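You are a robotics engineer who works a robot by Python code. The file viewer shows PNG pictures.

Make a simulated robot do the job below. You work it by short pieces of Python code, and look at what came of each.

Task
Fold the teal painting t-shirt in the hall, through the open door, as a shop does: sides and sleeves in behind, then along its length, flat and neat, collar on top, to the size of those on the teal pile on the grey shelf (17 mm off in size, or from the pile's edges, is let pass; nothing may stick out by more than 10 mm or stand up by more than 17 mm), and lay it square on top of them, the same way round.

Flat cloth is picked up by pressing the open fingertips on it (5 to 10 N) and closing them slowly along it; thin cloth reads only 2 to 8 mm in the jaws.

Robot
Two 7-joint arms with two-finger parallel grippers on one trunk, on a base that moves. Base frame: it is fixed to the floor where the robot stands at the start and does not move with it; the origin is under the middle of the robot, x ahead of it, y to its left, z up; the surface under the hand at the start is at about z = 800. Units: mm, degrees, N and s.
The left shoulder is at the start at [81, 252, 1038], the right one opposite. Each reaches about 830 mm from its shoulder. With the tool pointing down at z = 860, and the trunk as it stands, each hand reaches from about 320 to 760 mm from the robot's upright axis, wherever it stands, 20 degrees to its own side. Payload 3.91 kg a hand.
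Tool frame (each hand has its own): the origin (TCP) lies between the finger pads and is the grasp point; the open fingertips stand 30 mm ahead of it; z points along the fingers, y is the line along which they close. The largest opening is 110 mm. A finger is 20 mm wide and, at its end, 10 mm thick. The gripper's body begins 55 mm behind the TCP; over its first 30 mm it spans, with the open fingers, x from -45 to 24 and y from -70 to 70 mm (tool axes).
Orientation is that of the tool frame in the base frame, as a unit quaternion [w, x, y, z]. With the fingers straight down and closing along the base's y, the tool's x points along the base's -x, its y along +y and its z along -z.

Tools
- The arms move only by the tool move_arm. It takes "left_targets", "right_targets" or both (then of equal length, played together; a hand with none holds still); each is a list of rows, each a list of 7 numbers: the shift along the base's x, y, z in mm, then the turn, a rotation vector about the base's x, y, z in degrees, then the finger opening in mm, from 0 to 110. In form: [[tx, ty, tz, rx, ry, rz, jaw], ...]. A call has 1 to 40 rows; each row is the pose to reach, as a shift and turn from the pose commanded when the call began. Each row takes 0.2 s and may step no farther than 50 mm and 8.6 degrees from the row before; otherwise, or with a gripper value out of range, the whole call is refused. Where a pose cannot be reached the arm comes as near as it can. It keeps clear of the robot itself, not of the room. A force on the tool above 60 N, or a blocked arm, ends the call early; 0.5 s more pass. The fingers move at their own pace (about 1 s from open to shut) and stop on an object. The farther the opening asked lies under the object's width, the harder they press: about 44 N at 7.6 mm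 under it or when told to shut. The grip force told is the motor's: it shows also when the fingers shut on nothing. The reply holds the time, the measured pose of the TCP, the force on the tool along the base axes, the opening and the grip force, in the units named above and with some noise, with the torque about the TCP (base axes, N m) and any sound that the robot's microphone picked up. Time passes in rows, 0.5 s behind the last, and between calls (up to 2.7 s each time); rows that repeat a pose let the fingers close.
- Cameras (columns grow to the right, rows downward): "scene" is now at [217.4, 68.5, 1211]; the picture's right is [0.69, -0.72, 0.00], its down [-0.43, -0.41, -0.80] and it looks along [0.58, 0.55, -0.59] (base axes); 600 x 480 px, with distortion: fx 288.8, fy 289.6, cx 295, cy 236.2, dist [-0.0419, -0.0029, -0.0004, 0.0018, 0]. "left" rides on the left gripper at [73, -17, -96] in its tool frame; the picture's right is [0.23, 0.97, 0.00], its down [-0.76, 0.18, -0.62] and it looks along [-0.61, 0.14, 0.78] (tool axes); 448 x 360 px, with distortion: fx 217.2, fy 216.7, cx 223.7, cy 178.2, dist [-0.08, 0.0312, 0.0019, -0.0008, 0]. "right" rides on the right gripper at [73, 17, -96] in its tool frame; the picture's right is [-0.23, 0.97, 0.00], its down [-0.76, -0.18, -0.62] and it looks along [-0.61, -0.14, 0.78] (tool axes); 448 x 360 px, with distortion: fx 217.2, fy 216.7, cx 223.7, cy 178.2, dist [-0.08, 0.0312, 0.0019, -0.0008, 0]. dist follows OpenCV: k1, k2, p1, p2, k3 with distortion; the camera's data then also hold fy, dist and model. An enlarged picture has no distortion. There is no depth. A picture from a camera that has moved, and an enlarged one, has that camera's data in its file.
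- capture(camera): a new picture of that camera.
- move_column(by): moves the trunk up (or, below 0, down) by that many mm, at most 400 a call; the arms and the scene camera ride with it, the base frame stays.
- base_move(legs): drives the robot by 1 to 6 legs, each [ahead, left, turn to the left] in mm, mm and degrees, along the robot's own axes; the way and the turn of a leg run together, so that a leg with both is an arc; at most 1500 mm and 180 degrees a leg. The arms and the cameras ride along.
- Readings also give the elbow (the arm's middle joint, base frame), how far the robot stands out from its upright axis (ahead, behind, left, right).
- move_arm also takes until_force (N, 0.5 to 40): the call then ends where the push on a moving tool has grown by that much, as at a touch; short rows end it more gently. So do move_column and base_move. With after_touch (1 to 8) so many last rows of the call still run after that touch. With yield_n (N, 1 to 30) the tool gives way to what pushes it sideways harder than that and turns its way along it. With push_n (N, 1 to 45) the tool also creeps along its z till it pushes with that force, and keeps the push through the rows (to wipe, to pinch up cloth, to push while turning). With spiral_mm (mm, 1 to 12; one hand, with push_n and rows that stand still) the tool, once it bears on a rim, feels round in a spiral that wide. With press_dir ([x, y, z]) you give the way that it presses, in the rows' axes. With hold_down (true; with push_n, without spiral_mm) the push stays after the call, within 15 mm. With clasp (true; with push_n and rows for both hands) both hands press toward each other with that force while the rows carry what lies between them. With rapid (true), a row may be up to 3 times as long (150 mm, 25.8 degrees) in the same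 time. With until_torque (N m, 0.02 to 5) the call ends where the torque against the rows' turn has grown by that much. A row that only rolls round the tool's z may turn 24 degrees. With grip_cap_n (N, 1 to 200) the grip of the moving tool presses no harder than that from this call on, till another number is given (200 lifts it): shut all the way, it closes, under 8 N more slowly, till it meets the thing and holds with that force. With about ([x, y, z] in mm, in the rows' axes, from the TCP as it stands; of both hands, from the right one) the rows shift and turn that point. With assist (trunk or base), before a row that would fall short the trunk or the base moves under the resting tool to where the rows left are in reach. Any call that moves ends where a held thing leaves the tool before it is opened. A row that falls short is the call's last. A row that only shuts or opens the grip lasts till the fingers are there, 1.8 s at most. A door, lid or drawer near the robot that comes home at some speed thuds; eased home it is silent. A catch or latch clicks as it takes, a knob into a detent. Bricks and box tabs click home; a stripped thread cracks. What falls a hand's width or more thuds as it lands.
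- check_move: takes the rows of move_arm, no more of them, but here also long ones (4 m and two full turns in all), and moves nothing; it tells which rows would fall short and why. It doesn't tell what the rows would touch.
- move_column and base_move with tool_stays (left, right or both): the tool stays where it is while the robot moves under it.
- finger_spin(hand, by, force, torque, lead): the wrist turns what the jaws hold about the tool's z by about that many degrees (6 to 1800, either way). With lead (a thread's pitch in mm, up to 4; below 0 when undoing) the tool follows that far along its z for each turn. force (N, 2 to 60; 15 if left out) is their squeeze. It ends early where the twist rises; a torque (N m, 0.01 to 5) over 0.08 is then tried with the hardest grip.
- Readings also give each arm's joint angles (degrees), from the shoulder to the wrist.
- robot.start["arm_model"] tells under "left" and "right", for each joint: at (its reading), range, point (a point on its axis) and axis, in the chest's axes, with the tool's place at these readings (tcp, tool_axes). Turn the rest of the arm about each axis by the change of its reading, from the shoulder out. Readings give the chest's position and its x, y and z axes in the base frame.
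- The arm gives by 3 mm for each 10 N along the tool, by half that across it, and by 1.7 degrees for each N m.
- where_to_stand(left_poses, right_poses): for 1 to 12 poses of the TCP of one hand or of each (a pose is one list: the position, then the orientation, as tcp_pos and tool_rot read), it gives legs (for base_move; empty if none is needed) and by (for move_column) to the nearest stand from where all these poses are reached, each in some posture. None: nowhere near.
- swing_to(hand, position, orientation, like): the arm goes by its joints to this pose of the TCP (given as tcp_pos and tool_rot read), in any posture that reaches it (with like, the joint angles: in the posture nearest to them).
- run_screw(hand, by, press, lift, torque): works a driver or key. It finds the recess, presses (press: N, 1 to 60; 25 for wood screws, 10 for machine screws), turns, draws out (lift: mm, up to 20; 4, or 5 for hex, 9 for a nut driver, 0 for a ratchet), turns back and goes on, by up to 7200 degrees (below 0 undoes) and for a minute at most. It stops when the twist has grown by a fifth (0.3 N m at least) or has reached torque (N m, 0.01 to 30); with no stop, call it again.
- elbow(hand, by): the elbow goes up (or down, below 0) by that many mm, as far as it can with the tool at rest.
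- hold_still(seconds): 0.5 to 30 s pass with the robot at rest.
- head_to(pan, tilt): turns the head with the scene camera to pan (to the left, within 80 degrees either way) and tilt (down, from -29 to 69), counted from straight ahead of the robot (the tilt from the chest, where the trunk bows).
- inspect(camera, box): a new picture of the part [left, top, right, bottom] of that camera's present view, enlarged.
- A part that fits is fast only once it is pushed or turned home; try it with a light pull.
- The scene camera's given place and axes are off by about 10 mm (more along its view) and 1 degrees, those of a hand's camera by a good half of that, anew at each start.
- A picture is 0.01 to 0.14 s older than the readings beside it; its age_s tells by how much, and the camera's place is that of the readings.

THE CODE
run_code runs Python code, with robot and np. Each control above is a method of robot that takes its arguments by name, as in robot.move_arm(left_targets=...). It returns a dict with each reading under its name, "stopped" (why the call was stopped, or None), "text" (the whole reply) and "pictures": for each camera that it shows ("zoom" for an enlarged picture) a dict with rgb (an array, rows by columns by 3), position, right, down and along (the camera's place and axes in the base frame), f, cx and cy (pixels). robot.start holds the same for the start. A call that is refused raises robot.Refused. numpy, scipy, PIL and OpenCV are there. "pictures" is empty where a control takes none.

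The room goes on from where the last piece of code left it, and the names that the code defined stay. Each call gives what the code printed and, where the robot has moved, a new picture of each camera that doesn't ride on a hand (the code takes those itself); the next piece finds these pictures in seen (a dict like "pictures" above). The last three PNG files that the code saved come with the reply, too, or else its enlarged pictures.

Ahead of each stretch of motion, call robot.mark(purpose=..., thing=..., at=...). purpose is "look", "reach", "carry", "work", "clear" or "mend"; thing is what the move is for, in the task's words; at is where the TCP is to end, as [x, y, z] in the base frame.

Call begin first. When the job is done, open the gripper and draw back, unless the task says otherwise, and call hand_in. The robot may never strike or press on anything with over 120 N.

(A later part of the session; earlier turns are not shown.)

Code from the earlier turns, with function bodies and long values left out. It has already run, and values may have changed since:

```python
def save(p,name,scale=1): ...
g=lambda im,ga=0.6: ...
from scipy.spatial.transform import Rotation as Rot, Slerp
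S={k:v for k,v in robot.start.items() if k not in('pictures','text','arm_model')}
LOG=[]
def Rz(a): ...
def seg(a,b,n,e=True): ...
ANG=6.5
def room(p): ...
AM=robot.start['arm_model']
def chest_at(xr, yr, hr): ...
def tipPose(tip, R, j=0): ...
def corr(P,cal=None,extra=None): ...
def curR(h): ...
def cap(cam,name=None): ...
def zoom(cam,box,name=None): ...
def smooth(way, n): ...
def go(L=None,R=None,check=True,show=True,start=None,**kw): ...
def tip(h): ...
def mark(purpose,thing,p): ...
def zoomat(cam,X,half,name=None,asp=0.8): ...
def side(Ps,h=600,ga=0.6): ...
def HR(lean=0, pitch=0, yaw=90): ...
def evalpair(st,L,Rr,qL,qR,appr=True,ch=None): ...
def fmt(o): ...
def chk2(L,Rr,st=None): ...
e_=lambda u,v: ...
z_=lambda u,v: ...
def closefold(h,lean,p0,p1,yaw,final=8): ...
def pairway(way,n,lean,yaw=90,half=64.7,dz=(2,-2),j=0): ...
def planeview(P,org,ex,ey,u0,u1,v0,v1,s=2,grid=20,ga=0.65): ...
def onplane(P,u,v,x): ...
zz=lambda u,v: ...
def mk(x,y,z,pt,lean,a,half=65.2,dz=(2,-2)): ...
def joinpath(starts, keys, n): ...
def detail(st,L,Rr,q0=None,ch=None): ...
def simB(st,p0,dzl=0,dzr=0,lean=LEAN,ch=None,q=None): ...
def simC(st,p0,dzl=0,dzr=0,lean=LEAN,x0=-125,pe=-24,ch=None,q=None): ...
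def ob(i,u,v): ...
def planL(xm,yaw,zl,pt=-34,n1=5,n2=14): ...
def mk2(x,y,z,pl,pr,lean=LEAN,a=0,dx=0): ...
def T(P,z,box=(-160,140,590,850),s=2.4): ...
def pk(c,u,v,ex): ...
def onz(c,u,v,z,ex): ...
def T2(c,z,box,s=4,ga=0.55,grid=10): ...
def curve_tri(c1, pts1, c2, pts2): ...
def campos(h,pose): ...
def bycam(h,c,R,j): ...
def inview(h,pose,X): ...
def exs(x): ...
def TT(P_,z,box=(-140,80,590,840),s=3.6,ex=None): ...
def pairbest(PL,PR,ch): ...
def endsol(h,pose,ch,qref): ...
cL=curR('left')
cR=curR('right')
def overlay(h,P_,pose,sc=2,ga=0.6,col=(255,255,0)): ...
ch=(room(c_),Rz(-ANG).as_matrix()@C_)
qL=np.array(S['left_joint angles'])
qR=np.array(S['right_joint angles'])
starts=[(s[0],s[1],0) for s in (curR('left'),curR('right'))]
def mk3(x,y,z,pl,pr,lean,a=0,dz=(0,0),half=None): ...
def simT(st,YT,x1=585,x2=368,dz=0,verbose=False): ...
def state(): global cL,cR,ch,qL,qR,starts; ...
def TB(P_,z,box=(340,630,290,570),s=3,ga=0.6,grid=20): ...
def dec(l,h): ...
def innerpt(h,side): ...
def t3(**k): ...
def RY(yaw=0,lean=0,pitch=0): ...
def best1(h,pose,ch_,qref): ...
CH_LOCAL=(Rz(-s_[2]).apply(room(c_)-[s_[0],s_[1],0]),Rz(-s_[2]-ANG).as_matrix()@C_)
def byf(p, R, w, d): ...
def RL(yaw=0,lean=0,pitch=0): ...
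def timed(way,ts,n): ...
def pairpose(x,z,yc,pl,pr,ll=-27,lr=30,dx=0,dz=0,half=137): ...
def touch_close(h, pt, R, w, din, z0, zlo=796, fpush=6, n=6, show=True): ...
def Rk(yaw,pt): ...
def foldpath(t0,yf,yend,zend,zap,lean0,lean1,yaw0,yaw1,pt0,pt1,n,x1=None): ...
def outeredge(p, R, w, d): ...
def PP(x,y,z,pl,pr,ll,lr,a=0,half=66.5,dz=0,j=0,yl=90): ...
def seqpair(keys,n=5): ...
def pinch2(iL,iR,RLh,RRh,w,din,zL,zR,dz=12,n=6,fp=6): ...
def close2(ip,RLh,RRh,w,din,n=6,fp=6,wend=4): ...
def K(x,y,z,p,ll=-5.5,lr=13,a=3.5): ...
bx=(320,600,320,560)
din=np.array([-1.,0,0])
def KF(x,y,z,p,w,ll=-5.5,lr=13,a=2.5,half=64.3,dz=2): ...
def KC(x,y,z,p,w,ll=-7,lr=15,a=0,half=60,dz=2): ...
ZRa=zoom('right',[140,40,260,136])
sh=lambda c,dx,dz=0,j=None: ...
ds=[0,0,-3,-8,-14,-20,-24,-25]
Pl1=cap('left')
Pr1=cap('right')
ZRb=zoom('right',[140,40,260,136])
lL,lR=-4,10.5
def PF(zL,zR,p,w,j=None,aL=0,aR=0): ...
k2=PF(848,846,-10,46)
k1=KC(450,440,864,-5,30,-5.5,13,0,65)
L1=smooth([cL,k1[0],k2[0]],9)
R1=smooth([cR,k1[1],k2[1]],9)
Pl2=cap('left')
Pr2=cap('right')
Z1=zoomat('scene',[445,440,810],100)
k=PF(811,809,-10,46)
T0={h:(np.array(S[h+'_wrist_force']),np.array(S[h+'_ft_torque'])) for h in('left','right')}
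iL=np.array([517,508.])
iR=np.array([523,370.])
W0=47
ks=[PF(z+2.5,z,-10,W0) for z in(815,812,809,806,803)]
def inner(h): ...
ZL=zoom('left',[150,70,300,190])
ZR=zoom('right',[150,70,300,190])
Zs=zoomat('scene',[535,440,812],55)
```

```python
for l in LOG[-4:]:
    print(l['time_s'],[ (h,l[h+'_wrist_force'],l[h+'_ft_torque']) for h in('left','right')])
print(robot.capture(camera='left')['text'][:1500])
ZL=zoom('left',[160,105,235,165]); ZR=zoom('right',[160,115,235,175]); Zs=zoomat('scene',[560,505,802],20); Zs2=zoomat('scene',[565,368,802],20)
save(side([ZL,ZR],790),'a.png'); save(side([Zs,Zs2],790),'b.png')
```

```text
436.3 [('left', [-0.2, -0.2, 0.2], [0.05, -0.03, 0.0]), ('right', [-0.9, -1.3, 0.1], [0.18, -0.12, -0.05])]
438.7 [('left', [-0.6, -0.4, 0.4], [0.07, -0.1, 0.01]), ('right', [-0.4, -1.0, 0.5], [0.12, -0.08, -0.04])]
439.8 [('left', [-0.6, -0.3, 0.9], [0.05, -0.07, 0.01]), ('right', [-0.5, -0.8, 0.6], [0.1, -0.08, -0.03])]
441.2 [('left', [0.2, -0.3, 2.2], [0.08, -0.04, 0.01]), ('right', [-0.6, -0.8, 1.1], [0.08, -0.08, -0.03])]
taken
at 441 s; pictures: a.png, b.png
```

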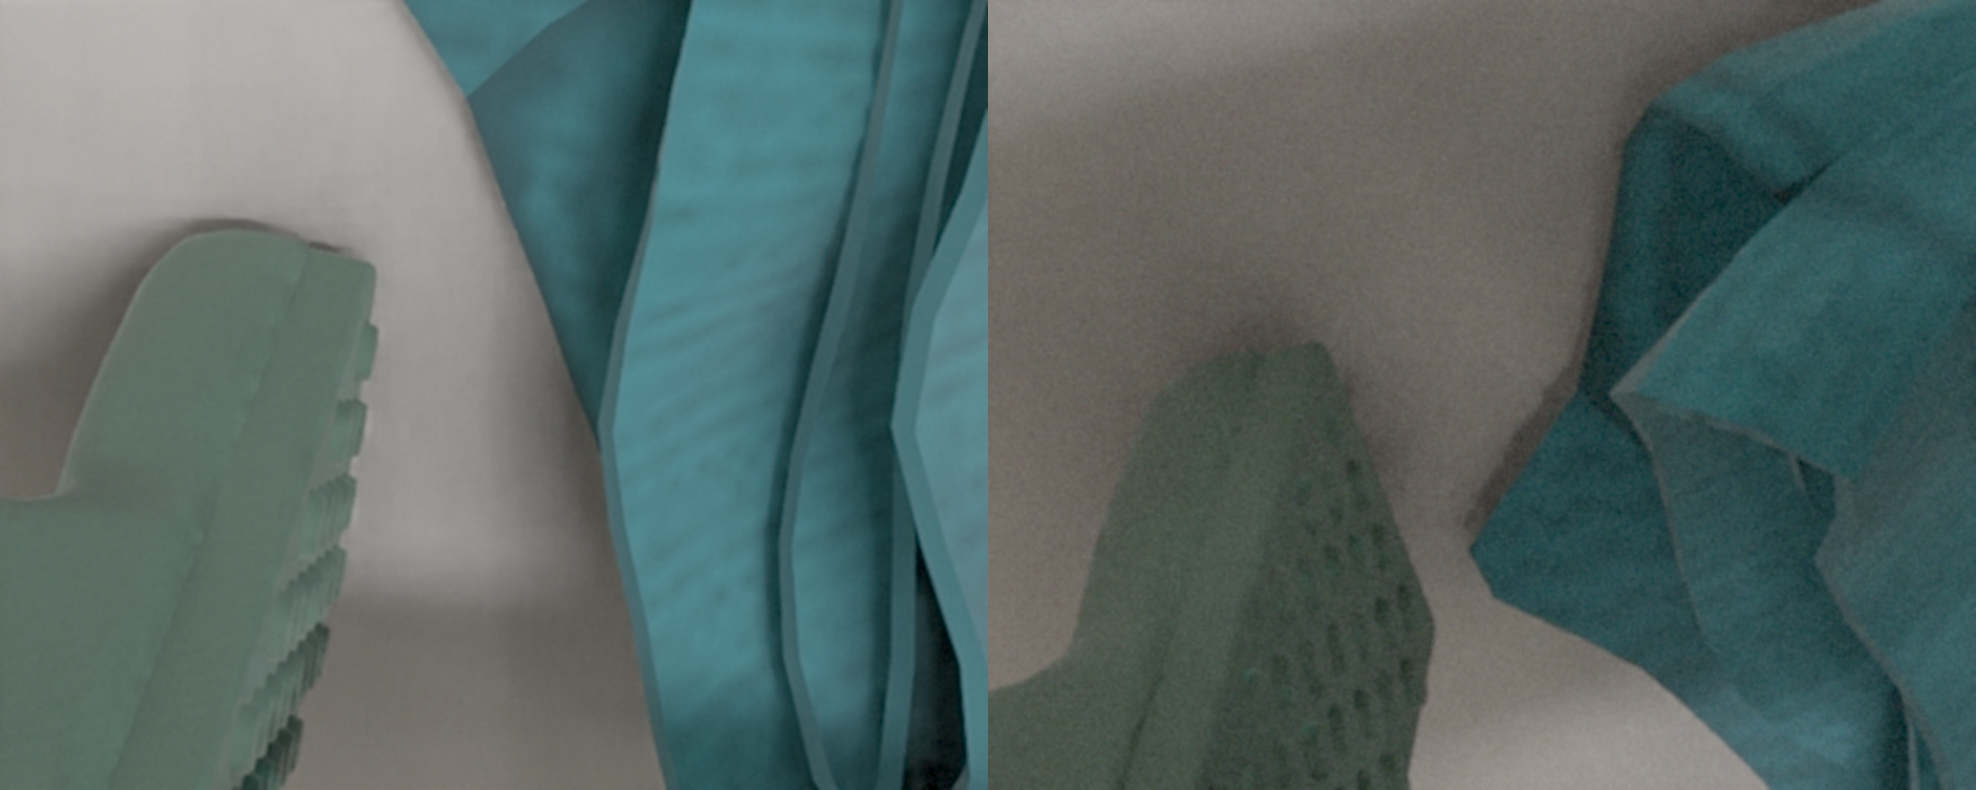

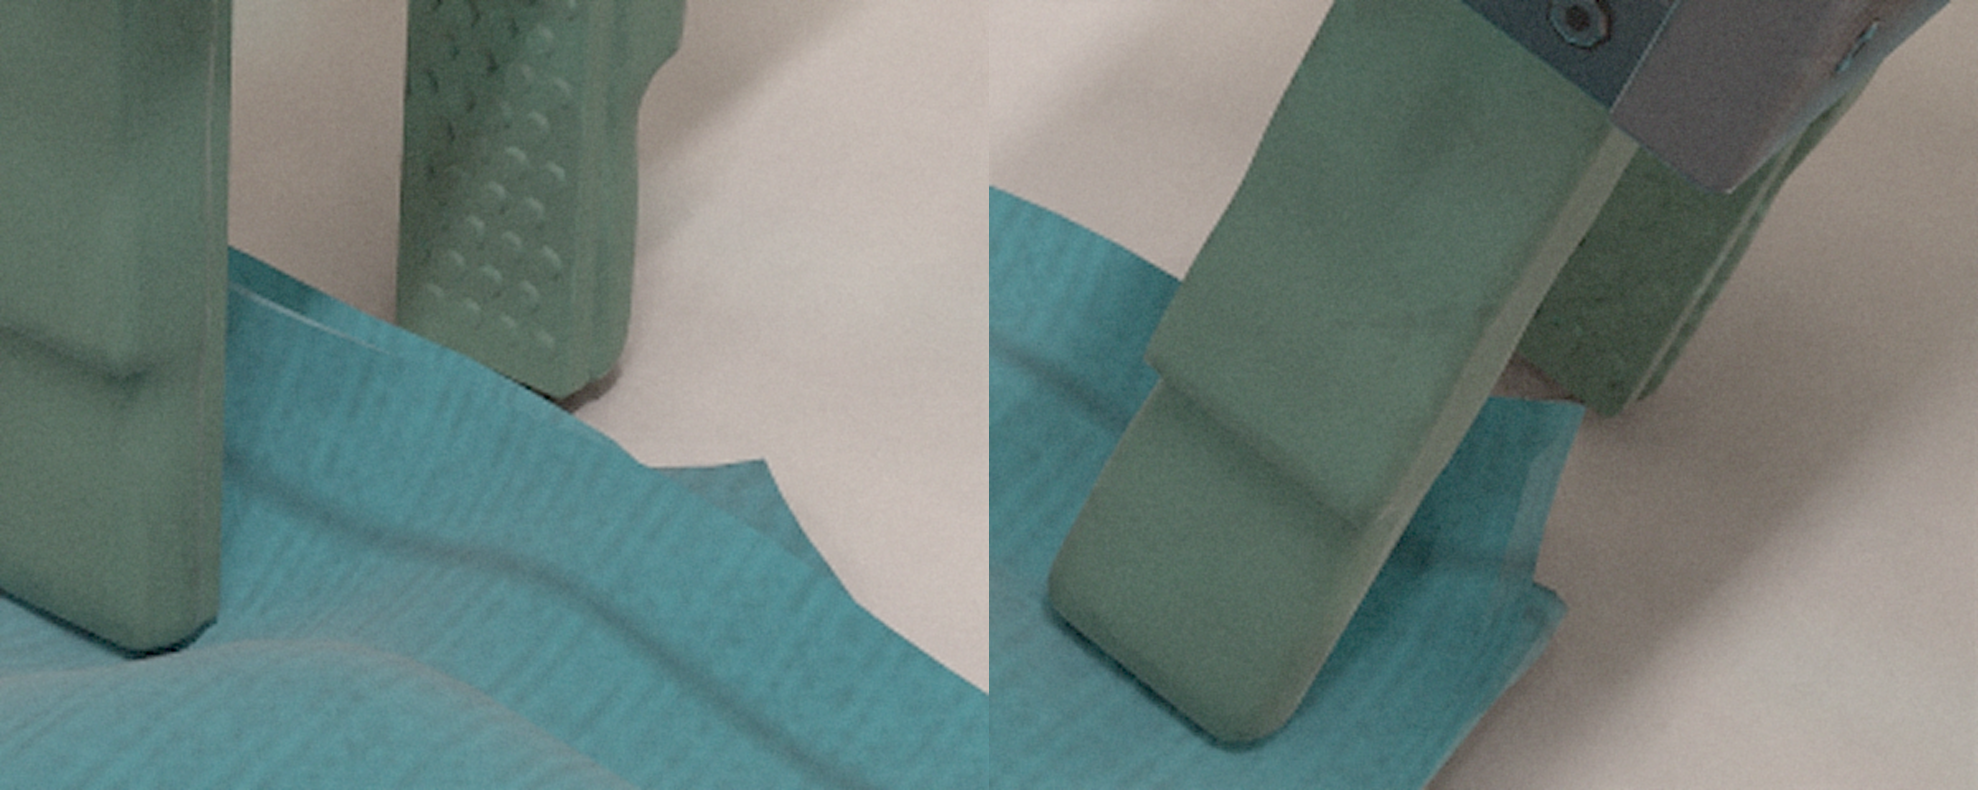

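```python
state()
ip={h:inner(h)[0] for h in('left','right')}
def pit(w): return -min(23,np.degrees(np.arcsin(10.2/(w+7))))
ws=[47,47,47,43,39,35,31,27,23,19,15,11,8,8,8]
js=[47,47,47,46,42,38,34,30,26,22,18,14,9,0,0]
def rowsP(h,lean):
    out=[]
    for w,j in zip(ws,js):
        p=byf(ip[h]+[0,0,0.0],HR(lean,pit(w)),w,din); out.append((p[0],p[1],j))
    return out
LP=rowsP('left',lL); RP=rowsP('right',lR)
print([round(pit(w),1) for w in ws]); print(fmt(evalpair(None,LP,RP,qL,qR,False,ch))); print(chk2(LP,RP))
mark('reach','teal t-shirt: pinch its open end through all plies',RP[-1][0])
r=go(L=LP,R=RP,check=False,push_n=7)
for h in('left','right'): print(h,np.round(inner(h),1),S[h+'_ft_torque'])
ZL=zoom('left',[150,70,300,190]); ZR=zoom('right',[150,70,300,190]); Zs=zoomat('scene',[525,440,812],55)
save(side([ZL,ZR],790),'a.png'); save(g(Zs['rgb']),'b.png',1.8)
```

```text
[np.float64(-10.9), np.float64(-10.9), np.float64(-10.9), np.float64(-11.8), np.float64(-12.8), np.float64(-14.1), np.float64(-15.6), np.float64(-17.5), np.float64(-19.9), -23, -23, -23, -23, -23, -23]
l err 0 jm 5 wall 112 furn 129 body 175 | r err 0 jm 12 wall 108 furn 118 body 138 | pair 15
every row is in reach
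t 445.4 stopped: None
  left [470.3, 567.6, 842.5] [0.178, 0.734, -0.647, -0.106] F [-0.1, -0.4, 8.3] w 6.3 g 20.1 elb [239.2, 549.2, 1028.0] q [120.7, 12.0, -89.7, 34.3, 95.4, -110.7, 96.0]
  right [492.1, 424.1, 835.2] [0.09, 0.715, -0.664, -0.2] F [-0.2, -1.2, 7.5] w 4.9 g 19.5 elb [420.0, 129.1, 1014.1] q [117.5, -10.0, -82.5, 32.2, 105.0, -91.9, -27.5]
  base [-12.9, 113.7, 24.4] out [770.0, 320.0, 360.0, 320.0] chest [43.0, 138.1, 1054.3] head [21.9, 50.0]
  >> left joints allow a turn about the tool's z of: [270.0, -70.0]
  >> right joints allow a turn about the tool's z of: [200.0, -140.0]
left [[516.7 508.3 816.3]
 [522.5 508.3 813.8]] [-0.02, 0.02, 0.01]
right [[523.1 371.1 809.1]
 [527.6 371.1 807.1]] [0.07, -0.06, -0.04]
at 445 s; pictures: scene, a.png, b.png
```

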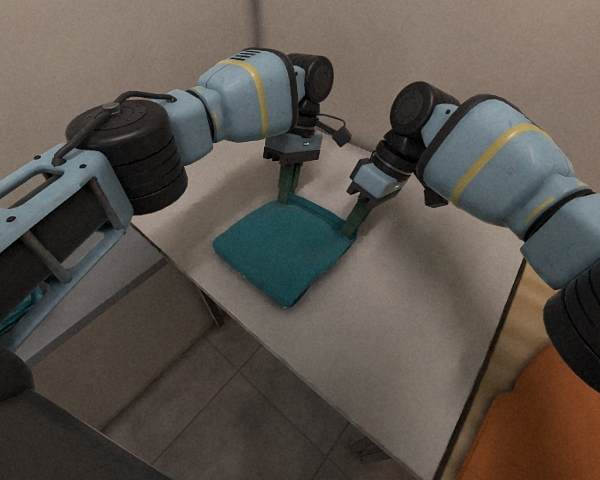

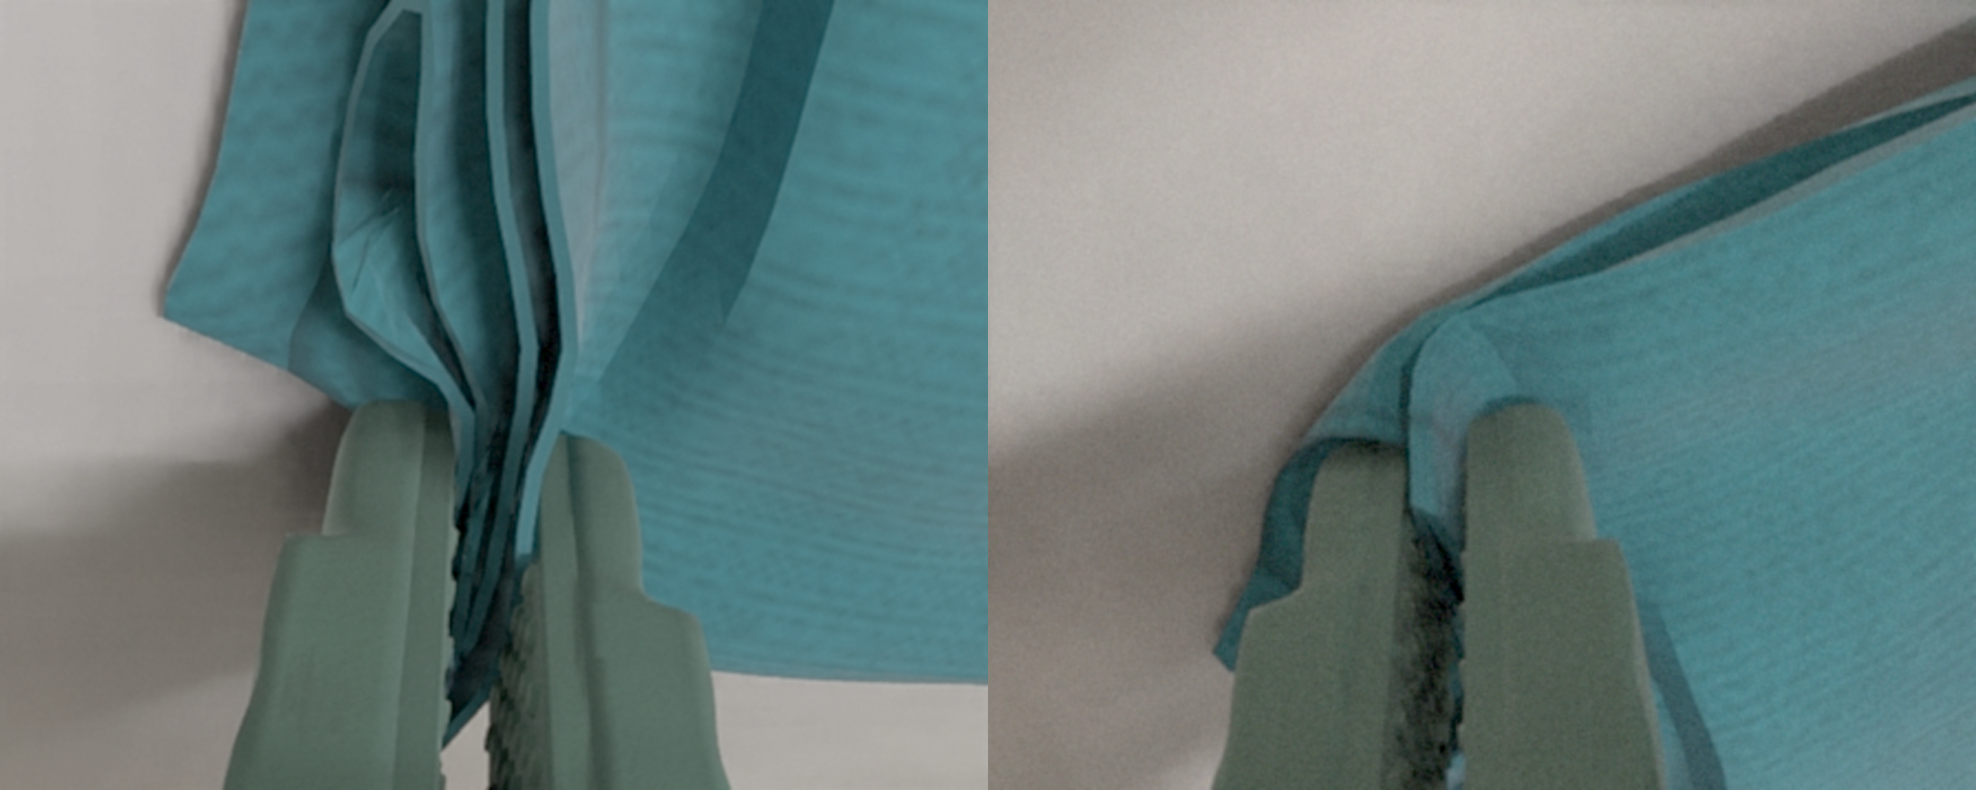

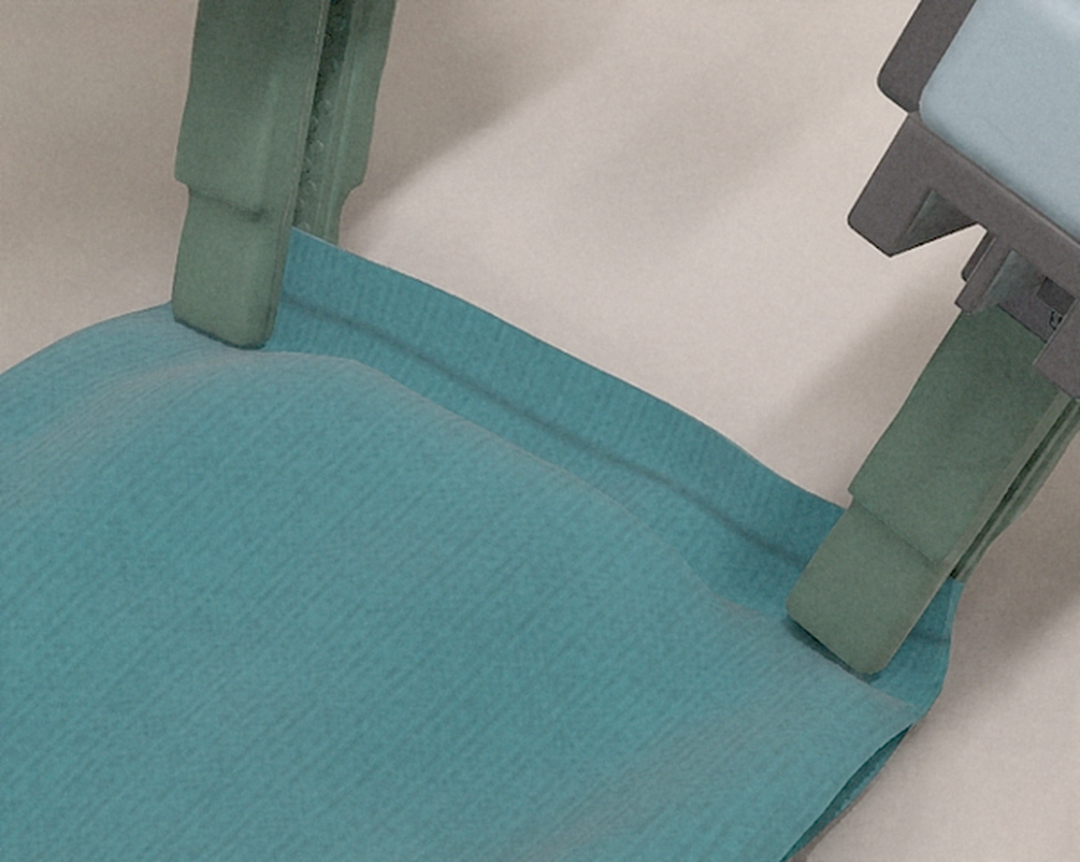

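```python
state()
tL,tR=tip('left'),tip('right')
kL=tipPose(tL+[-3,0,30],HR(lL,-20),0); kR=tipPose(tR+[-3,0,32],HR(lR,-20),0)
mark('carry','teal t-shirt',kR[0])
r=go(L=seg(starts[0],kL,5),R=seg(starts[1],kR,5))
ZL=zoom('left',[140,50,320,194]); ZR=zoom('right',[140,50,320,194]); Zs=zoomat('scene',[515,440,825],60)
save(side([ZL,ZR],790),'a.png'); save(g(Zs['rgb']),'b.png',1.8)
```

```text
left err 0.1 wall 119 furn 133 jm 4 q [ 123.   18.  -88.   46.   96. -110.  102.] elbow [ 284.  547. 1044.]
  right err 0.1 wall 115 furn 121 jm 14 q [120.  -7. -82.  41. 104. -91. -22.] elbow [ 442.   64. 1031.]
t 446.8 stopped: None
  left [465.6, 567.0, 869.9] [0.149, 0.739, -0.651, -0.092] F [-0.5, -0.5, 0.2] w 5.9 g 18.8 elb [220.1, 577.9, 1042.1] q [122.9, 17.9, -87.5, 46.5, 95.6, -110.1, 102.7]
  right [488.3, 423.6, 865.0] [0.068, 0.72, -0.666, -0.183] F [-0.4, -0.7, 0.8] w 4.5 g 17.2 elb [434.1, 112.9, 1027.9] q [119.9, -6.3, -81.6, 41.8, 103.6, -91.3, -21.4]
  base [-13.0, 113.7, 24.4] out [750.0, 320.0, 400.0, 310.0] chest [43.5, 139.0, 1054.3] head [21.9, 50.0]
  >> left joints allow a turn about the tool's z of: [270.0, -70.0]
  >> right joints allow a turn about the tool's z of: [200.0, -150.0]
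at 447 s; pictures: scene, a.png, b.png
```

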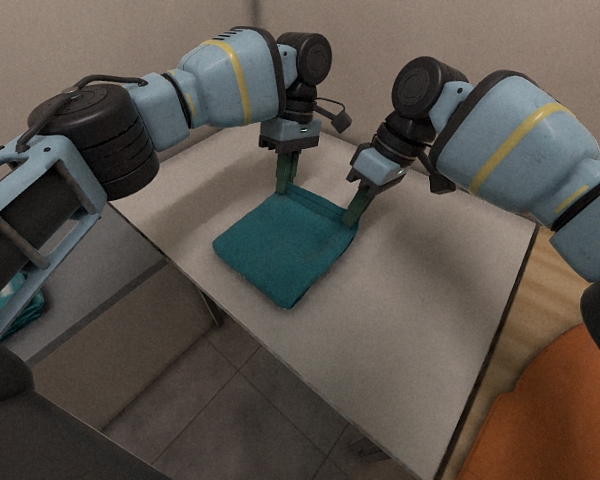

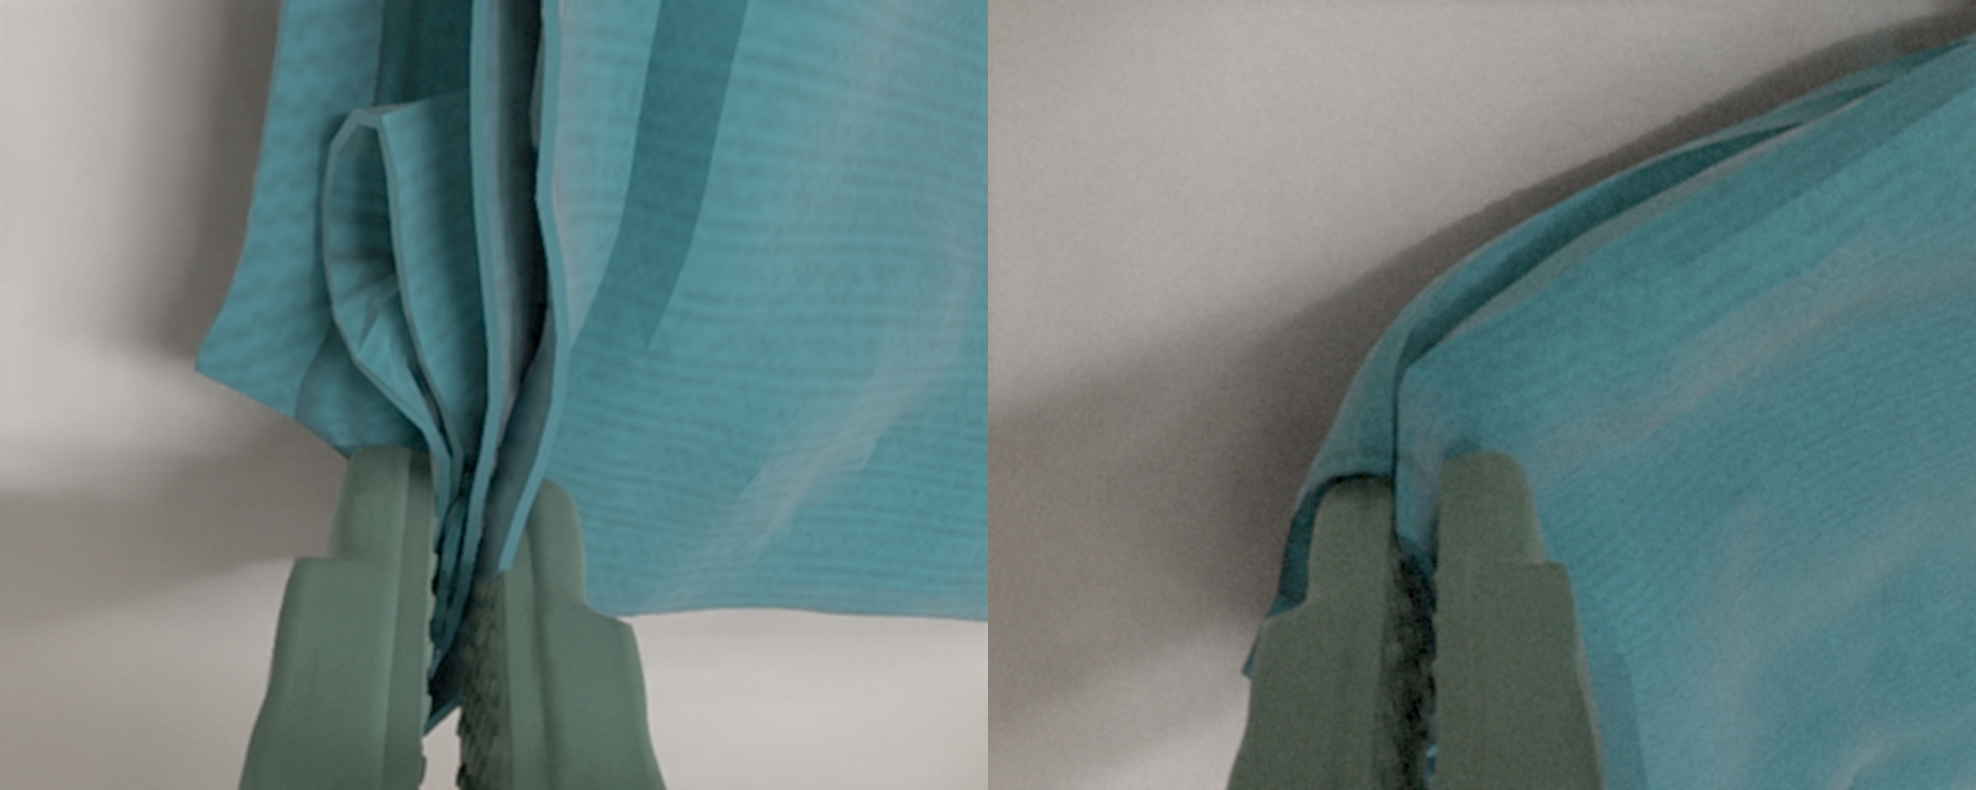

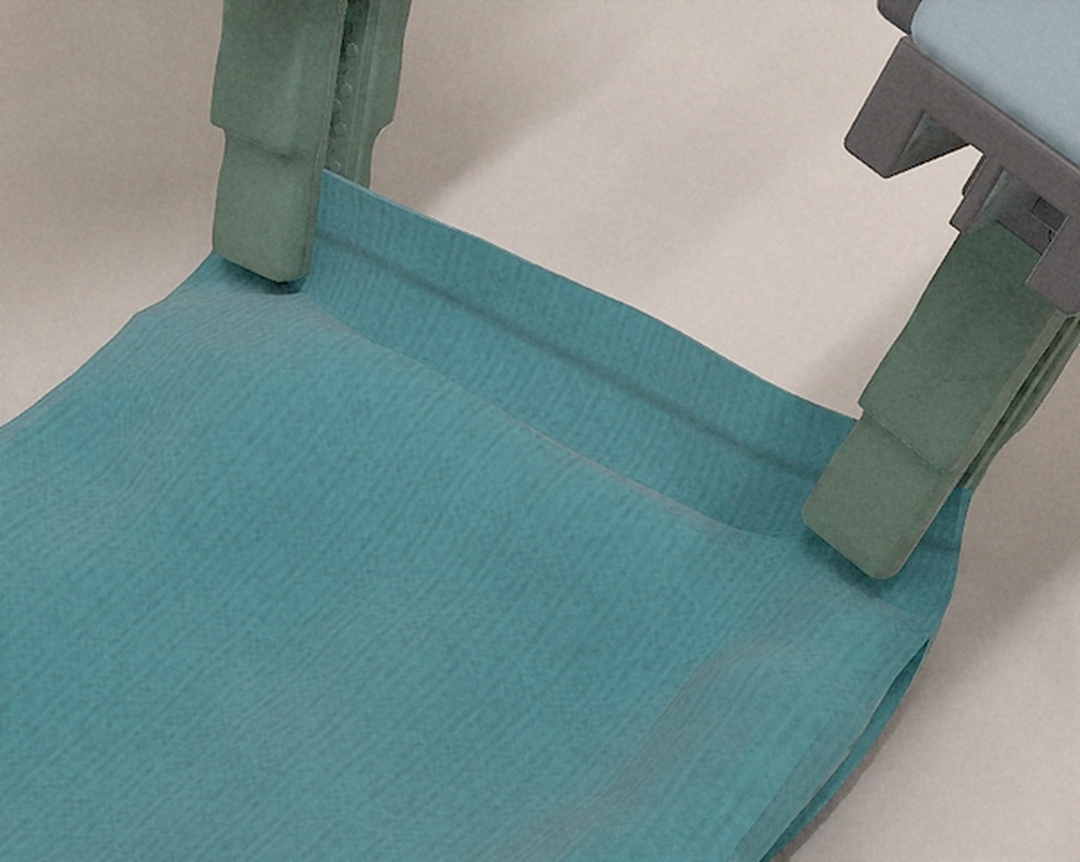

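```python
def show_log(i):
    l=LOG[i]; s=f"{i} t{l['time_s']}"
    x,y,h=l['robot x, y, heading']; p=room([x,y]); s+=f" base({p[0]:.0f},{p[1]:.0f},{h-ANG:.0f}) chz {l['chest position'][2]:.0f} head {l['head pan, tilt']}"
    for h in('left','right'):
        q=l[h+'_tool_rot']; R_=Rz(-ANG)*Rot.from_quat([q[1],q[2],q[3],q[0]]); t=room(l[h+'_tcp_pos'])+R_.apply([0,0,30])
        s+=f"\n    {h[0]} tip {np.round(t)} z {np.round(R_.apply([0,0,1]),2).tolist()} w {l[h+'_width']} q {np.round(l[h+'_joint angles'])}"
    print(s)
for i in range(41,61): show_log(i)
print(CH_LOCAL, S['trunk travel left (down, up)'])
```

```text
41 t121.8 base(46,123,23) chz 1051 head [20.0, 48.1]
    l tip [500. 496. 816.] z [-0.04, 0.1, -0.99] w 6.3 q [ 131.   29. -101.   90.   93.  -88.  122.]
    r tip [493. 368. 812.] z [-0.05, 0.44, -0.89] w 7.0 q [118.  21. -89. 102.  81. -64.  20.]
42 t125.0 base(46,123,23) chz 1049 head [20.0, 48.1]
    l tip [ 490.  505. 1050.] z [-0.07, 0.18, -0.98] w 5.9 q [ 151.   24.  -93.   77.  106. -112.  119.]
    r tip [ 491.  375. 1045.] z [-0.05, 0.51, -0.86] w 7.0 q [138.  18. -74.  93. 102. -79.  14.]
43 t127.4 base(46,123,23) chz 1106 head [20.0, 48.1]
    l tip [ 490.  506. 1108.] z [-0.07, 0.18, -0.98] w 5.9 q [ 144.   23.  -88.   74.  101. -115.  118.]
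    r tip [ 491.  375. 1104.] z [-0.06, 0.51, -0.86] w 7.0 q [118.  10. -52.  91.  85. -98.  13.]
44 t131.1 base(11,131,74) chz 1106 head [20.0, 48.1]
    l tip [ -11.  717. 1109.] z [-0.18, 0.06, -0.98] w 5.6 q [ 144.   23.  -88.   74.  102. -115.  118.]
    r tip [  92.  636. 1106.] z [-0.43, 0.27, -0.86] w 6.3 q [118.   9. -52.  90.  85. -98.  13.]
45 t135.6 base(11,131,74) chz 1105 head [20.0, 48.1]
    l tip [-123.  786. 1064.] z [-0.53, 0.31, -0.79] w 5.6 q [ 154.   28. -117.   84.   88. -105.   55.]
    r tip [-123.  656. 1060.] z [-0.43, 0.63, -0.65] w 6.3 q [112. -16. -65.  89.  45. -82.  91.]
46 t141.4 base(11,131,74) chz 1107 head [20.0, 48.1]
    l tip [-29. 783. 977.] z [-0.49, 0.31, -0.82] w 5.6 q [ 142.   16. -116.   77.   88.  -99.   65.]
    r tip [-30. 654. 973.] z [-0.4, 0.63, -0.66] w 6.3 q [102.   1. -70. 105.  41. -80.  90.]
47 t143.9 base(11,131,74) chz 1107 head [20.0, 48.1]
    l tip [ 64. 785. 888.] z [-0.55, 0.31, -0.77] w 5.6 q [ 128.   -4. -118.   53.   84.  -99.   62.]
    r tip [ 65. 654. 884.] z [-0.5, 0.63, -0.6] w 6.3 q [ 87.  21. -69. 113.  38. -61.  84.]
48 t147.3 base(11,131,74) chz 1107 head [20.0, 48.1]
    l tip [ 86. 779. 881.] z [-0.56, 0.3, -0.77] w 5.6 q [ 126.   -9. -117.   45.   84. -100.   61.]
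    r tip [ 89. 649. 877.] z [-0.51, 0.63, -0.59] w 6.3 q [ 86.  25. -68. 115.  40. -58.  82.]
49 t154.6 base(11,131,74) chz 1106 head [20.0, 48.1]
    l tip [116. 762. 944.] z [-0.36, 0.28, -0.89] w 33.6 q [ 134.   -3. -108.   55.   90.  -97.   66.]
    r tip [150. 589. 925.] z [-0.45, 0.67, -0.59] w 34.3 q [ 87.  38. -64. 133.  42. -66.  87.]
50 t158.6 base(11,131,74) chz 1106 head [20.0, 48.1]
    l tip [-50. 747. 984.] z [-0.28, 0.05, -0.96] w 58.4 q [ 139.   28. -102.   81.   97. -103.  -57.]
    r tip [150. 589. 926.] z [-0.45, 0.67, -0.59] w 34.3 q [ 87.  38. -64. 133.  42. -66.  87.]
51 t161.2 base(11,131,74) chz 1106 head [20.0, 48.1]
    l tip [-50. 747. 983.] z [-0.28, 0.06, -0.96] w 58.4 q [ 139.   28. -102.   81.   97. -103.  -57.]
    r tip [-60. 590. 842.] z [-0.21, 0.11, -0.97] w 31.1 q [102. -11. -78.  82.  67. -89.  74.]
52 t163.1 base(11,131,74) chz 1106 head [20.0, 48.1]
    l tip [-50. 747. 983.] z [-0.28, 0.06, -0.96] w 58.4 q [ 139.   28. -102.   81.   97. -103.  -57.]
    r tip [-60. 625. 866.] z [-0.21, 0.11, -0.97] w 31.1 q [105. -14. -76.  73.  70. -89.  68.]
53 t165.4 base(11,131,74) chz 1106 head [20.0, 48.1]
    l tip [-49. 747. 983.] z [-0.28, 0.06, -0.96] w 58.4 q [ 139.   28. -102.   81.   97. -103.  -57.]
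    r tip [ 21. 546. 880.] z [-0.42, 0.46, -0.78] w 31.1 q [ 95.  14. -77. 124.  45. -81.  93.]
54 t170.0 base(11,131,74) chz 1105 head [20.0, 48.1]
    l tip [103. 770. 893.] z [-0.56, 0.28, -0.78] w 46.5 q [ 126.  -12. -114.   40.   82. -103.   58.]
    r tip [105. 635. 891.] z [-0.51, 0.6, -0.61] w 46.2 q [ 90.  29. -69. 118.  46. -59.  83.]
55 t177.4 base(11,131,74) chz 1106 head [20.0, 48.1]
    l tip [ 87. 778. 874.] z [-0.57, 0.27, -0.78] w 4.9 q [ 125.  -10. -117.   42.   84. -100.   59.]
    r tip [ 92. 649. 876.] z [-0.52, 0.6, -0.61] w 5.9 q [ 89.  26. -70. 114.  44. -57.  82.]
56 t181.2 base(11,131,74) chz 1106 head [20.0, 48.1]
    l tip [  -8.  717. 1105.] z [-0.18, 0.07, -0.98] w 4.9 q [ 151.   23. -100.   75.  109. -108.  110.]
    r tip [  83.  627. 1105.] z [-0.41, 0.32, -0.85] w 5.2 q [123.  12. -58.  95.  87. -92.  23.]
57 t185.1 base(45,118,22) chz 1105 head [20.0, 48.1]
    l tip [ 501.  491. 1104.] z [-0.04, 0.18, -0.98] w 4.9 q [ 151.   23. -100.   76.  108. -107.  111.]
    r tip [ 484.  364. 1105.] z [0.01, 0.52, -0.85] w 5.2 q [123.  12. -58.  95.  87. -92.  23.]
58 t191.2 base(45,118,21) chz 1105 head [20.0, 48.1]
    l tip [379. 489. 821.] z [0.52, 0.14, -0.84] w 4.9 q [ 121.   59. -112.  141.   39.  -72.  164.]
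    r tip [380. 360. 821.] z [0.46, 0.49, -0.74] w 5.2 q [ 99.   4. -96. 122.  26. -95.  37.]
59 t195.4 base(45,118,21) chz 1106 head [20.0, 48.1]
    l tip [551. 471. 890.] z [0.01, -0.0, -1.0] w 37.8 q [ 128.   24. -100.   78.   98.  -85.  120.]
    r tip [575. 255. 850.] z [0.06, 0.67, -0.74] w 49.3 q [ 94.  44. -72. 111.  72. -53.  -7.]
60 t197.0 base(45,118,21) chz 1105 head [20.0, 48.1]
    l tip [572. 432. 811.] z [-0.08, 0.0, -1.0] w 34.6 q [ 120.   14. -102.   64.   97.  -82.  118.]
    r tip [575. 255. 850.] z [0.06, 0.67, -0.74] w 49.3 q [ 94.  44. -72. 111.  72. -54.  -7.]
(array([  63.9,    0.9, 1048.9]), array([[ 0.8, -0. ,  0.6],
       [ 0. ,  1. ,  0. ],
       [-0.6,  0. ,  0.8]])) [-305.0, 210.0]
at 447 s; pictures: none, as the robot has not moved
```

```python
state()
tL,tR=tip('left'),tip('right'); print(tL,tR)
HS=np.linalg.norm((tL-tR)[:2])/2; DX=(tL[0]-tR[0])/2; DY=(tL[1]-tR[1])/2; print(HS,DX,DY)
def KG(x,y,z,pl,pr,ll,lr,a=0,dz=4,j=0):
    c=np.array([x,y,z],float); u=Rz(a).apply([DX,DY,0])
    return tipPose(c+u+[0,0,dz],Rz(a)*HR(ll,pl),j),tipPose(c-u,Rz(a)*HR(lr,pr),j)
def chest_up(st,dz):
    c,C=chest_at(*st); return (c+[0,0,dz],C)
import itertools,time
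def laykeys(ll,lr,p0,p1,p1r=None):
    p1r=p1 if p1r is None else p1r
    pts=[(135,1050,0),(70,1025,.3),(10,985,.55),(-40,930,.8),(-66,885,1)]
    return [KG(x,714,z,p0+(p1-p0)*t,p0+(p1r-p0)*t,ll,lr) for x,z,t in pts]
t0=time.time(); res=[]
qL0=np.array([151,23,-100,75,100,-108,70.]); qR0=np.array([112,0,-65,95,50,-82,85.])
for st in[(30,110,80),(0,130,80),(-30,150,85),(-40,170,75),(0,170,90),(-60,150,70),(20,200,90),(-30,210,85)]:
  for p1 in(-12,0,12,24):
    ks=laykeys(16,32,-10,p1)
    o=evalpair(None,[k[0] for k in ks],[k[1] for k in ks],qL0,qR0,True,chest_up(st,57))
    print(st,p1,fmt(o),np.round(o['left']['q']),np.round(o['right']['q']))
print(time.time()-t0); print(AM['left']['range'],AM['right']['range'])
```

```text
[516.6 508.8 841.7] [523.1 371.1 837.3]
68.88850370861437 -3.2164130725335554 68.81337537251468
(30, 110, 80) -12 l err 0 jm 8 wall 32 furn 174 body 99 | r err 0 jm 15 wall 178 furn 130 body 110 | pair -29 [ 136.   27. -109.   83.   83.  -82.   64.] [109.  -7. -80.  90.  44. -86.  86.]
(30, 110, 80) 0 l err 0 jm 8 wall 4 furn 178 body 99 | r err 0 jm 9 wall 178 furn 155 body 108 | pair -29 [ 134.   35. -104.   87.   84.  -75.   63.] [113. -14. -84.  82.  47. -93.  82.]
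(30, 110, 80) 12 l err 0 jm 8 wall -31 furn 174 body 99 | r err 0 jm 3 wall 178 furn 162 body 106 | pair -29 [130.  42. -99.  89.  87. -66.  61.] [117. -20. -88.  73.  49. -98.  77.]
(30, 110, 80) 24 l err 0 jm 8 wall -61 furn 163 body 99 | r err 31 jm 1 wall 178 furn 155 body 104 | pair -29 [125.  47. -95.  91.  92. -58.  57.] [ 119.  -22.  -92.   71.   51. -105.   74.]
(0, 130, 80) -12 l err 0 jm 3 wall 31 furn 174 body 75 | r err 0 jm 14 wall 178 furn 122 body 99 | pair -29 [ 136.   24. -108.   85.   83.  -83.   69.] [108.  -2. -80.  99.  44. -89.  88.]
(0, 130, 80) 0 l err 0 jm 3 wall -11 furn 179 body 75 | r err 0 jm 13 wall 178 furn 146 body 95 | pair -29 [ 134.   32. -104.   89.   84.  -75.   69.] [112.  -8. -84.  92.  47. -96.  85.]
(0, 130, 80) 12 l err 0 jm 3 wall -49 furn 174 body 75 | r err 0 jm 9 wall 178 furn 153 body 92 | pair -29 [ 131.   39. -100.   93.   86.  -67.   67.] [ 116.  -14.  -88.   85.   49. -102.   81.]
(0, 130, 80) 24 l err 0 jm 3 wall -81 furn 163 body 75 | r err 0 jm 2 wall 178 furn 154 body 89 | pair -29 [126.  46. -96.  95.  89. -57.  64.] [ 119.  -21.  -93.   76.   51. -107.   76.]
(-30, 150, 85) -12 l err 28 jm 1 wall 26 furn 174 body 66 | r err 0 jm 11 wall 178 furn 110 body 90 | pair -3 [ 133.   14. -103.   79.   82.  -86.   69.] [105.   9. -78. 112.  43. -95.  92.]
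(-30, 150, 85) 0 l err 28 jm 1 wall -18 furn 176 body 66 | r err 0 jm 8 wall 178 furn 131 body 84 | pair -1 [131.  21. -99.  85.  82. -78.  70.] [ 110.    3.  -82.  106.   47. -102.   90.]
(-30, 150, 85) 12 l err 28 jm 1 wall -58 furn 174 body 66 | r err 0 jm 4 wall 178 furn 138 body 81 | pair -1 [127.  29. -95.  90.  83. -70.  70.] [ 114.   -3.  -87.  100.   49. -109.   87.]
(-30, 150, 85) 24 l err 28 jm 1 wall -92 furn 163 body 66 | r err 0 jm 1 wall 178 furn 142 body 81 | pair -1 [122.  35. -90.  93.  84. -61.  68.] [ 118.  -10.  -92.   92.   53. -113.   84.]
(-40, 170, 75) -12 l err 0 jm 13 wall 8 furn 174 body 109 | r err 0 jm 14 wall 178 furn 117 body 73 | pair 7 [ 138.   28. -109.   96.   83.  -86.   80.] [107.  -0. -81. 108.  44. -91.  89.]
(-40, 170, 75) 0 l err 0 jm 13 wall -37 furn 179 body 109 | r err 0 jm 12 wall 178 furn 141 body 68 | pair 7 [ 136.   36. -105.  101.   82.  -77.   81.] [112.  -6. -85. 102.  48. -98.  87.]
(-40, 170, 75) 12 l err 0 jm 13 wall -78 furn 174 body 109 | r err 0 jm 9 wall 178 furn 148 body 66 | pair 7 [ 133.   44. -102.  105.   81.  -68.   80.] [ 116.  -13.  -89.   96.   50. -104.   84.]
(-40, 170, 75) 24 l err 0 jm 13 wall -114 furn 163 body 109 | r err 0 jm 4 wall 178 furn 150 body 62 | pair 7 [128.  51. -98. 108.  82. -58.  79.] [ 119.  -19.  -93.   88.   53. -110.   80.]
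(0, 170, 90) -12 l err 23 jm 1 wall 28 furn 174 body 62 | r err 0 jm 6 wall 178 furn 111 body 69 | pair 2 [ 132.   12. -102.   82.   81.  -86.   68.] [106.   9. -79. 116.  43. -99. 100.]
(0, 170, 90) 0 l err 23 jm 1 wall -15 furn 175 body 62 | r err 0 jm 3 wall 177 furn 122 body 64 | pair 5 [130.  20. -98.  87.  81. -78.  69.] [ 110.    3.  -83.  109.   47. -106.   97.]
(0, 170, 90) 12 l err 23 jm 1 wall -53 furn 174 body 62 | r err 0 jm 1 wall 174 furn 133 body 62 | pair 5 [126.  27. -93.  91.  82. -70.  68.] [ 116.   -3.  -88.  102.   53. -111.   95.]
(0, 170, 90) 24 l err 23 jm 1 wall -86 furn 163 body 62 | r err 0 jm 1 wall 174 furn 143 body 57 | pair 5 [121.  33. -89.  94.  85. -62.  65.] [ 122.  -10.  -95.   94.   60. -113.   92.]
(-60, 150, 70) -12 l err 0 jm 15 wall 7 furn 174 body 122 | r err 0 jm 18 wall 178 furn 120 body 95 | pair 7 [ 138.   32. -110.   95.   83.  -86.   80.] [107.  -3. -81. 102.  46. -86.  82.]
(-60, 150, 70) 0 l err 0 jm 15 wall -37 furn 179 body 122 | r err 0 jm 14 wall 178 furn 153 body 90 | pair 7 [ 136.   40. -106.  100.   82.  -78.   81.] [112.  -9. -85.  96.  48. -94.  81.]
(-60, 150, 70) 12 l err 0 jm 15 wall -79 furn 174 body 122 | r err 0 jm 8 wall 178 furn 159 body 87 | pair 7 [ 133.   48. -103.  105.   81.  -68.   81.] [ 116.  -15.  -89.   90.   49. -100.   78.]
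(-60, 150, 70) 24 l err 0 jm 15 wall -115 furn 163 body 122 | r err 0 jm 1 wall 178 furn 156 body 82 | pair 7 [129.  55. -99. 108.  82. -57.  79.] [ 119.  -22.  -94.   83.   51. -105.   74.]
(20, 200, 90) -12 l err 0 jm 2 wall 21 furn 174 body 60 | r err 0 jm 2 wall 149 furn 107 body 38 | pair 3 [ 137.   17. -107.   92.   84.  -83.   74.] [ 107.    5.  -82.  117.   43. -102.  105.]
(20, 200, 90) 0 l err 0 jm 2 wall -22 furn 179 body 60 | r err 0 jm 1 wall 145 furn 123 body 33 | pair 3 [ 134.   25. -103.   97.   83.  -75.   73.] [ 113.   -1.  -86.  110.   50. -107.  103.]
(20, 200, 90) 12 l err 0 jm 2 wall -61 furn 174 body 60 | r err 0 jm 1 wall 143 furn 137 body 28 | pair 3 [131.  32. -99. 100.  84. -67.  72.] [ 119.   -8.  -91.  102.   57. -111.  101.]
(20, 200, 90) 24 l err 0 jm 2 wall -94 furn 163 body 60 | r err 0 jm 1 wall 144 furn 145 body 25 | pair 3 [126.  38. -95. 102.  86. -58.  69.] [ 124.  -14.  -97.   94.   64. -113.   98.]
(-30, 210, 85) -12 l err 2 jm 1 wall 2 furn 173 body 62 | r err 0 jm 5 wall 169 furn 108 body 41 | pair 7 [ 131.   18. -100.   94.   79.  -91.   80.] [ 106.    8.  -81.  122.   43. -101.  102.]
(-30, 210, 85) 0 l err 2 jm 1 wall -41 furn 174 body 62 | r err 0 jm 3 wall 160 furn 119 body 34 | pair 7 [129.  26. -95. 100.  78. -83.  80.] [ 111.    2.  -85.  116.   49. -108.  100.]
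(-30, 210, 85) 12 l err 2 jm 1 wall -82 furn 174 body 62 | r err 0 jm 1 wall 155 furn 133 body 30 | pair 7 [125.  33. -91. 104.  77. -74.  80.] [ 117.   -5.  -90.  109.   55. -112.   99.]
(-30, 210, 85) 24 l err 2 jm 1 wall -117 furn 163 body 62 | r err 0 jm 1 wall 155 furn 144 body 29 | pair 7 [119.  40. -87. 108.  78. -64.  78.] [ 124.  -11.  -97.  102.   63. -114.   97.]
0.9818859100341797
[[-66.0, 170.0], [-23.0, 147.0], [-147.0, 147.0], [2.0, 144.0], [-164.0, 164.0], [-115.0, 115.0], [-172.0, 172.0]] [[-66.0, 170.0], [-23.0, 147.0], [-147.0, 147.0], [2.0, 144.0], [-164.0, 164.0], [-115.0, 115.0], [-172.0, 172.0]]
at 447 s; pictures: none, as the robot has not moved
```

```python
def dens(ks,n=2):
    L_,R_=seqpair(ks,n); return L_,R_
def score(o): return min(o['left']['wall']-15,o['right']['wall']-15,o['pair']-2,2*(o['left']['jm']-3),2*(o['right']['jm']-3),o['left']['body']-20,o['right']['body']-20)-3*max(0,o['left']['err']+o['right']['err']-2)
res=[]; t0=time.time()
for x,y in[(30,110),(0,110),(35,150),(50,200),(20,60),(-20,60),(35,30),(0,10)]:
  for hd in(55,62,70,78):
    for dz in(30,90,150):
      for p0,p1 in((0,-10),(0,0),(10,10)):
        ks=laykeys(17,33,p0,p1); st=(x,y,hd)
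        o=evalpair(None,[k[0] for k in ks],[k[1] for k in ks],qL0,qR0,True,chest_up(st,dz))
        res.append((score(o),st,dz,p0,p1,fmt(o)))
print(time.time()-t0)
for pp in((0,-10),(0,0),(10,10)):
    for r_ in sorted([r_ for r_ in res if r_[3:5]==pp],key=lambda a:-a[0])[:7]: print(np.round(r_[0]),*r_[1:])
```

```text
10.281271934509277
5.0 (30, 110, 78) 90 0 -10 l err 0 jm 26 wall 34 furn 174 body 160 | r err 0 jm 13 wall 179 furn 150 body 115 | pair 7
5.0 (30, 110, 78) 150 0 -10 l err 0 jm 28 wall 34 furn 174 body 162 | r err 0 jm 13 wall 179 furn 166 body 138 | pair 7
5.0 (0, 110, 70) 150 0 -10 l err 0 jm 31 wall 28 furn 174 body 182 | r err 0 jm 8 wall 179 furn 167 body 137 | pair 7
5.0 (0, 110, 78) 90 0 -10 l err 0 jm 20 wall 30 furn 174 body 147 | r err 0 jm 14 wall 179 furn 144 body 118 | pair 7
5.0 (0, 110, 78) 150 0 -10 l err 0 jm 22 wall 34 furn 174 body 149 | r err 0 jm 18 wall 179 furn 165 body 144 | pair 7
5.0 (35, 150, 78) 150 0 -10 l err 0 jm 32 wall 27 furn 174 body 172 | r err 0 jm 13 wall 179 furn 158 body 104 | pair 7
5.0 (-20, 60, 70) 150 0 -10 l err 0 jm 27 wall 34 furn 174 body 159 | r err 0 jm 7 wall 179 furn 167 body 148 | pair 7
-2.0 (-20, 60, 70) 150 0 0 l err 0 jm 27 wall 13 furn 177 body 159 | r err 0 jm 2 wall 179 furn 170 body 132 | pair 7
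-4.0 (20, 60, 78) 150 0 0 l err 0 jm 17 wall 34 furn 177 body 140 | r err 0 jm 6 wall 179 furn 170 body 141 | pair -2
-7.0 (30, 110, 78) 150 0 0 l err 0 jm 28 wall 8 furn 177 body 162 | r err 0 jm 7 wall 179 furn 170 body 138 | pair 7
-10.0 (-20, 60, 70) 90 0 0 l err 0 jm 24 wall 5 furn 177 body 153 | r err 0 jm 2 wall 179 furn 170 body 125 | pair -2
-12.0 (0, 110, 78) 150 0 0 l err 0 jm 22 wall 3 furn 177 body 149 | r err 0 jm 13 wall 179 furn 170 body 143 | pair 7
-14.0 (30, 110, 78) 90 0 0 l err 0 jm 26 wall 1 furn 177 body 160 | r err 0 jm 7 wall 179 furn 164 body 112 | pair 7
-17.0 (30, 110, 78) 30 0 0 l err 0 jm 22 wall -2 furn 173 body 149 | r err 0 jm 7 wall 179 furn 152 body 91 | pair 2
-19.0 (-20, 60, 78) 150 10 10 l err 0 jm 16 wall -4 furn 174 body 138 | r err 0 jm 7 wall 179 furn 167 body 142 | pair 1
-22.0 (20, 60, 78) 90 10 10 l err 0 jm 24 wall -2 furn 174 body 153 | r err 3 jm 1 wall 179 furn 168 body 118 | pair 6
-26.0 (20, 60, 78) 30 10 10 l err 0 jm 17 wall -4 furn 169 body 131 | r err 3 jm 1 wall 179 furn 168 body 110 | pair -22
-27.0 (-20, 60, 78) 90 10 10 l err 1 jm 7 wall -11 furn 174 body 111 | r err 0 jm 8 wall 179 furn 167 body 135 | pair -25
-33.0 (20, 60, 78) 150 10 10 l err 0 jm 27 wall 4 furn 174 body 158 | r err 9 jm 1 wall 179 furn 167 body 127 | pair 7
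-38.0 (30, 110, 78) 150 10 10 l err 0 jm 35 wall -23 furn 174 body 177 | r err 0 jm 1 wall 179 furn 167 body 128 | pair 7
-45.0 (30, 110, 78) 90 10 10 l err 0 jm 30 wall -30 furn 174 body 175 | r err 0 jm 1 wall 179 furn 167 body 104 | pair 7
at 447 s; pictures: none, as the robot has not moved
```

```python
seen_=set()
for l in [robot.start]+LOG:
    if 'chest position' not in l: continue
    x,y,h=l['robot x, y, heading']; c=Rz(-h).apply(np.array(l['chest position'])-[x,y,0]); A=np.array(l['chest axes']); 
    key=round(c[2]/6)
    if key in seen_: continue
    seen_.add(key); print(l.get('time_s'),np.round(c,1).tolist(),np.round(Rz(-h).apply(A.reshape(3,3)),3).tolist(),l['trunk travel left (down, up)'])
```

```text
0.0 [67.5, -3.5, 1049.1] [[0.832, 0.003, -0.554], [-0.003, 1.0, 0.0], [0.554, 0.002, 0.832]] [-299.0, 215.0]
127.4 [55.8, -0.2, 1106.1] [[0.865, -0.001, -0.501], [0.0, 1.0, -0.0], [0.501, -0.0, 0.866]] [-361.0, 153.0]
254.7 [65.2, 1.0, 1043.5] [[0.829, 0.001, -0.559], [-0.001, 1.0, 0.0], [0.559, 0.0, 0.829]] [-298.0, 216.0]
430.2 [62.0, -0.3, 1053.4] [[0.835, 0.003, -0.551], [-0.003, 1.0, 0.0], [0.551, 0.002, 0.835]] [-303.0, 212.0]
at 447 s; pictures: none, as the robot has not moved
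```

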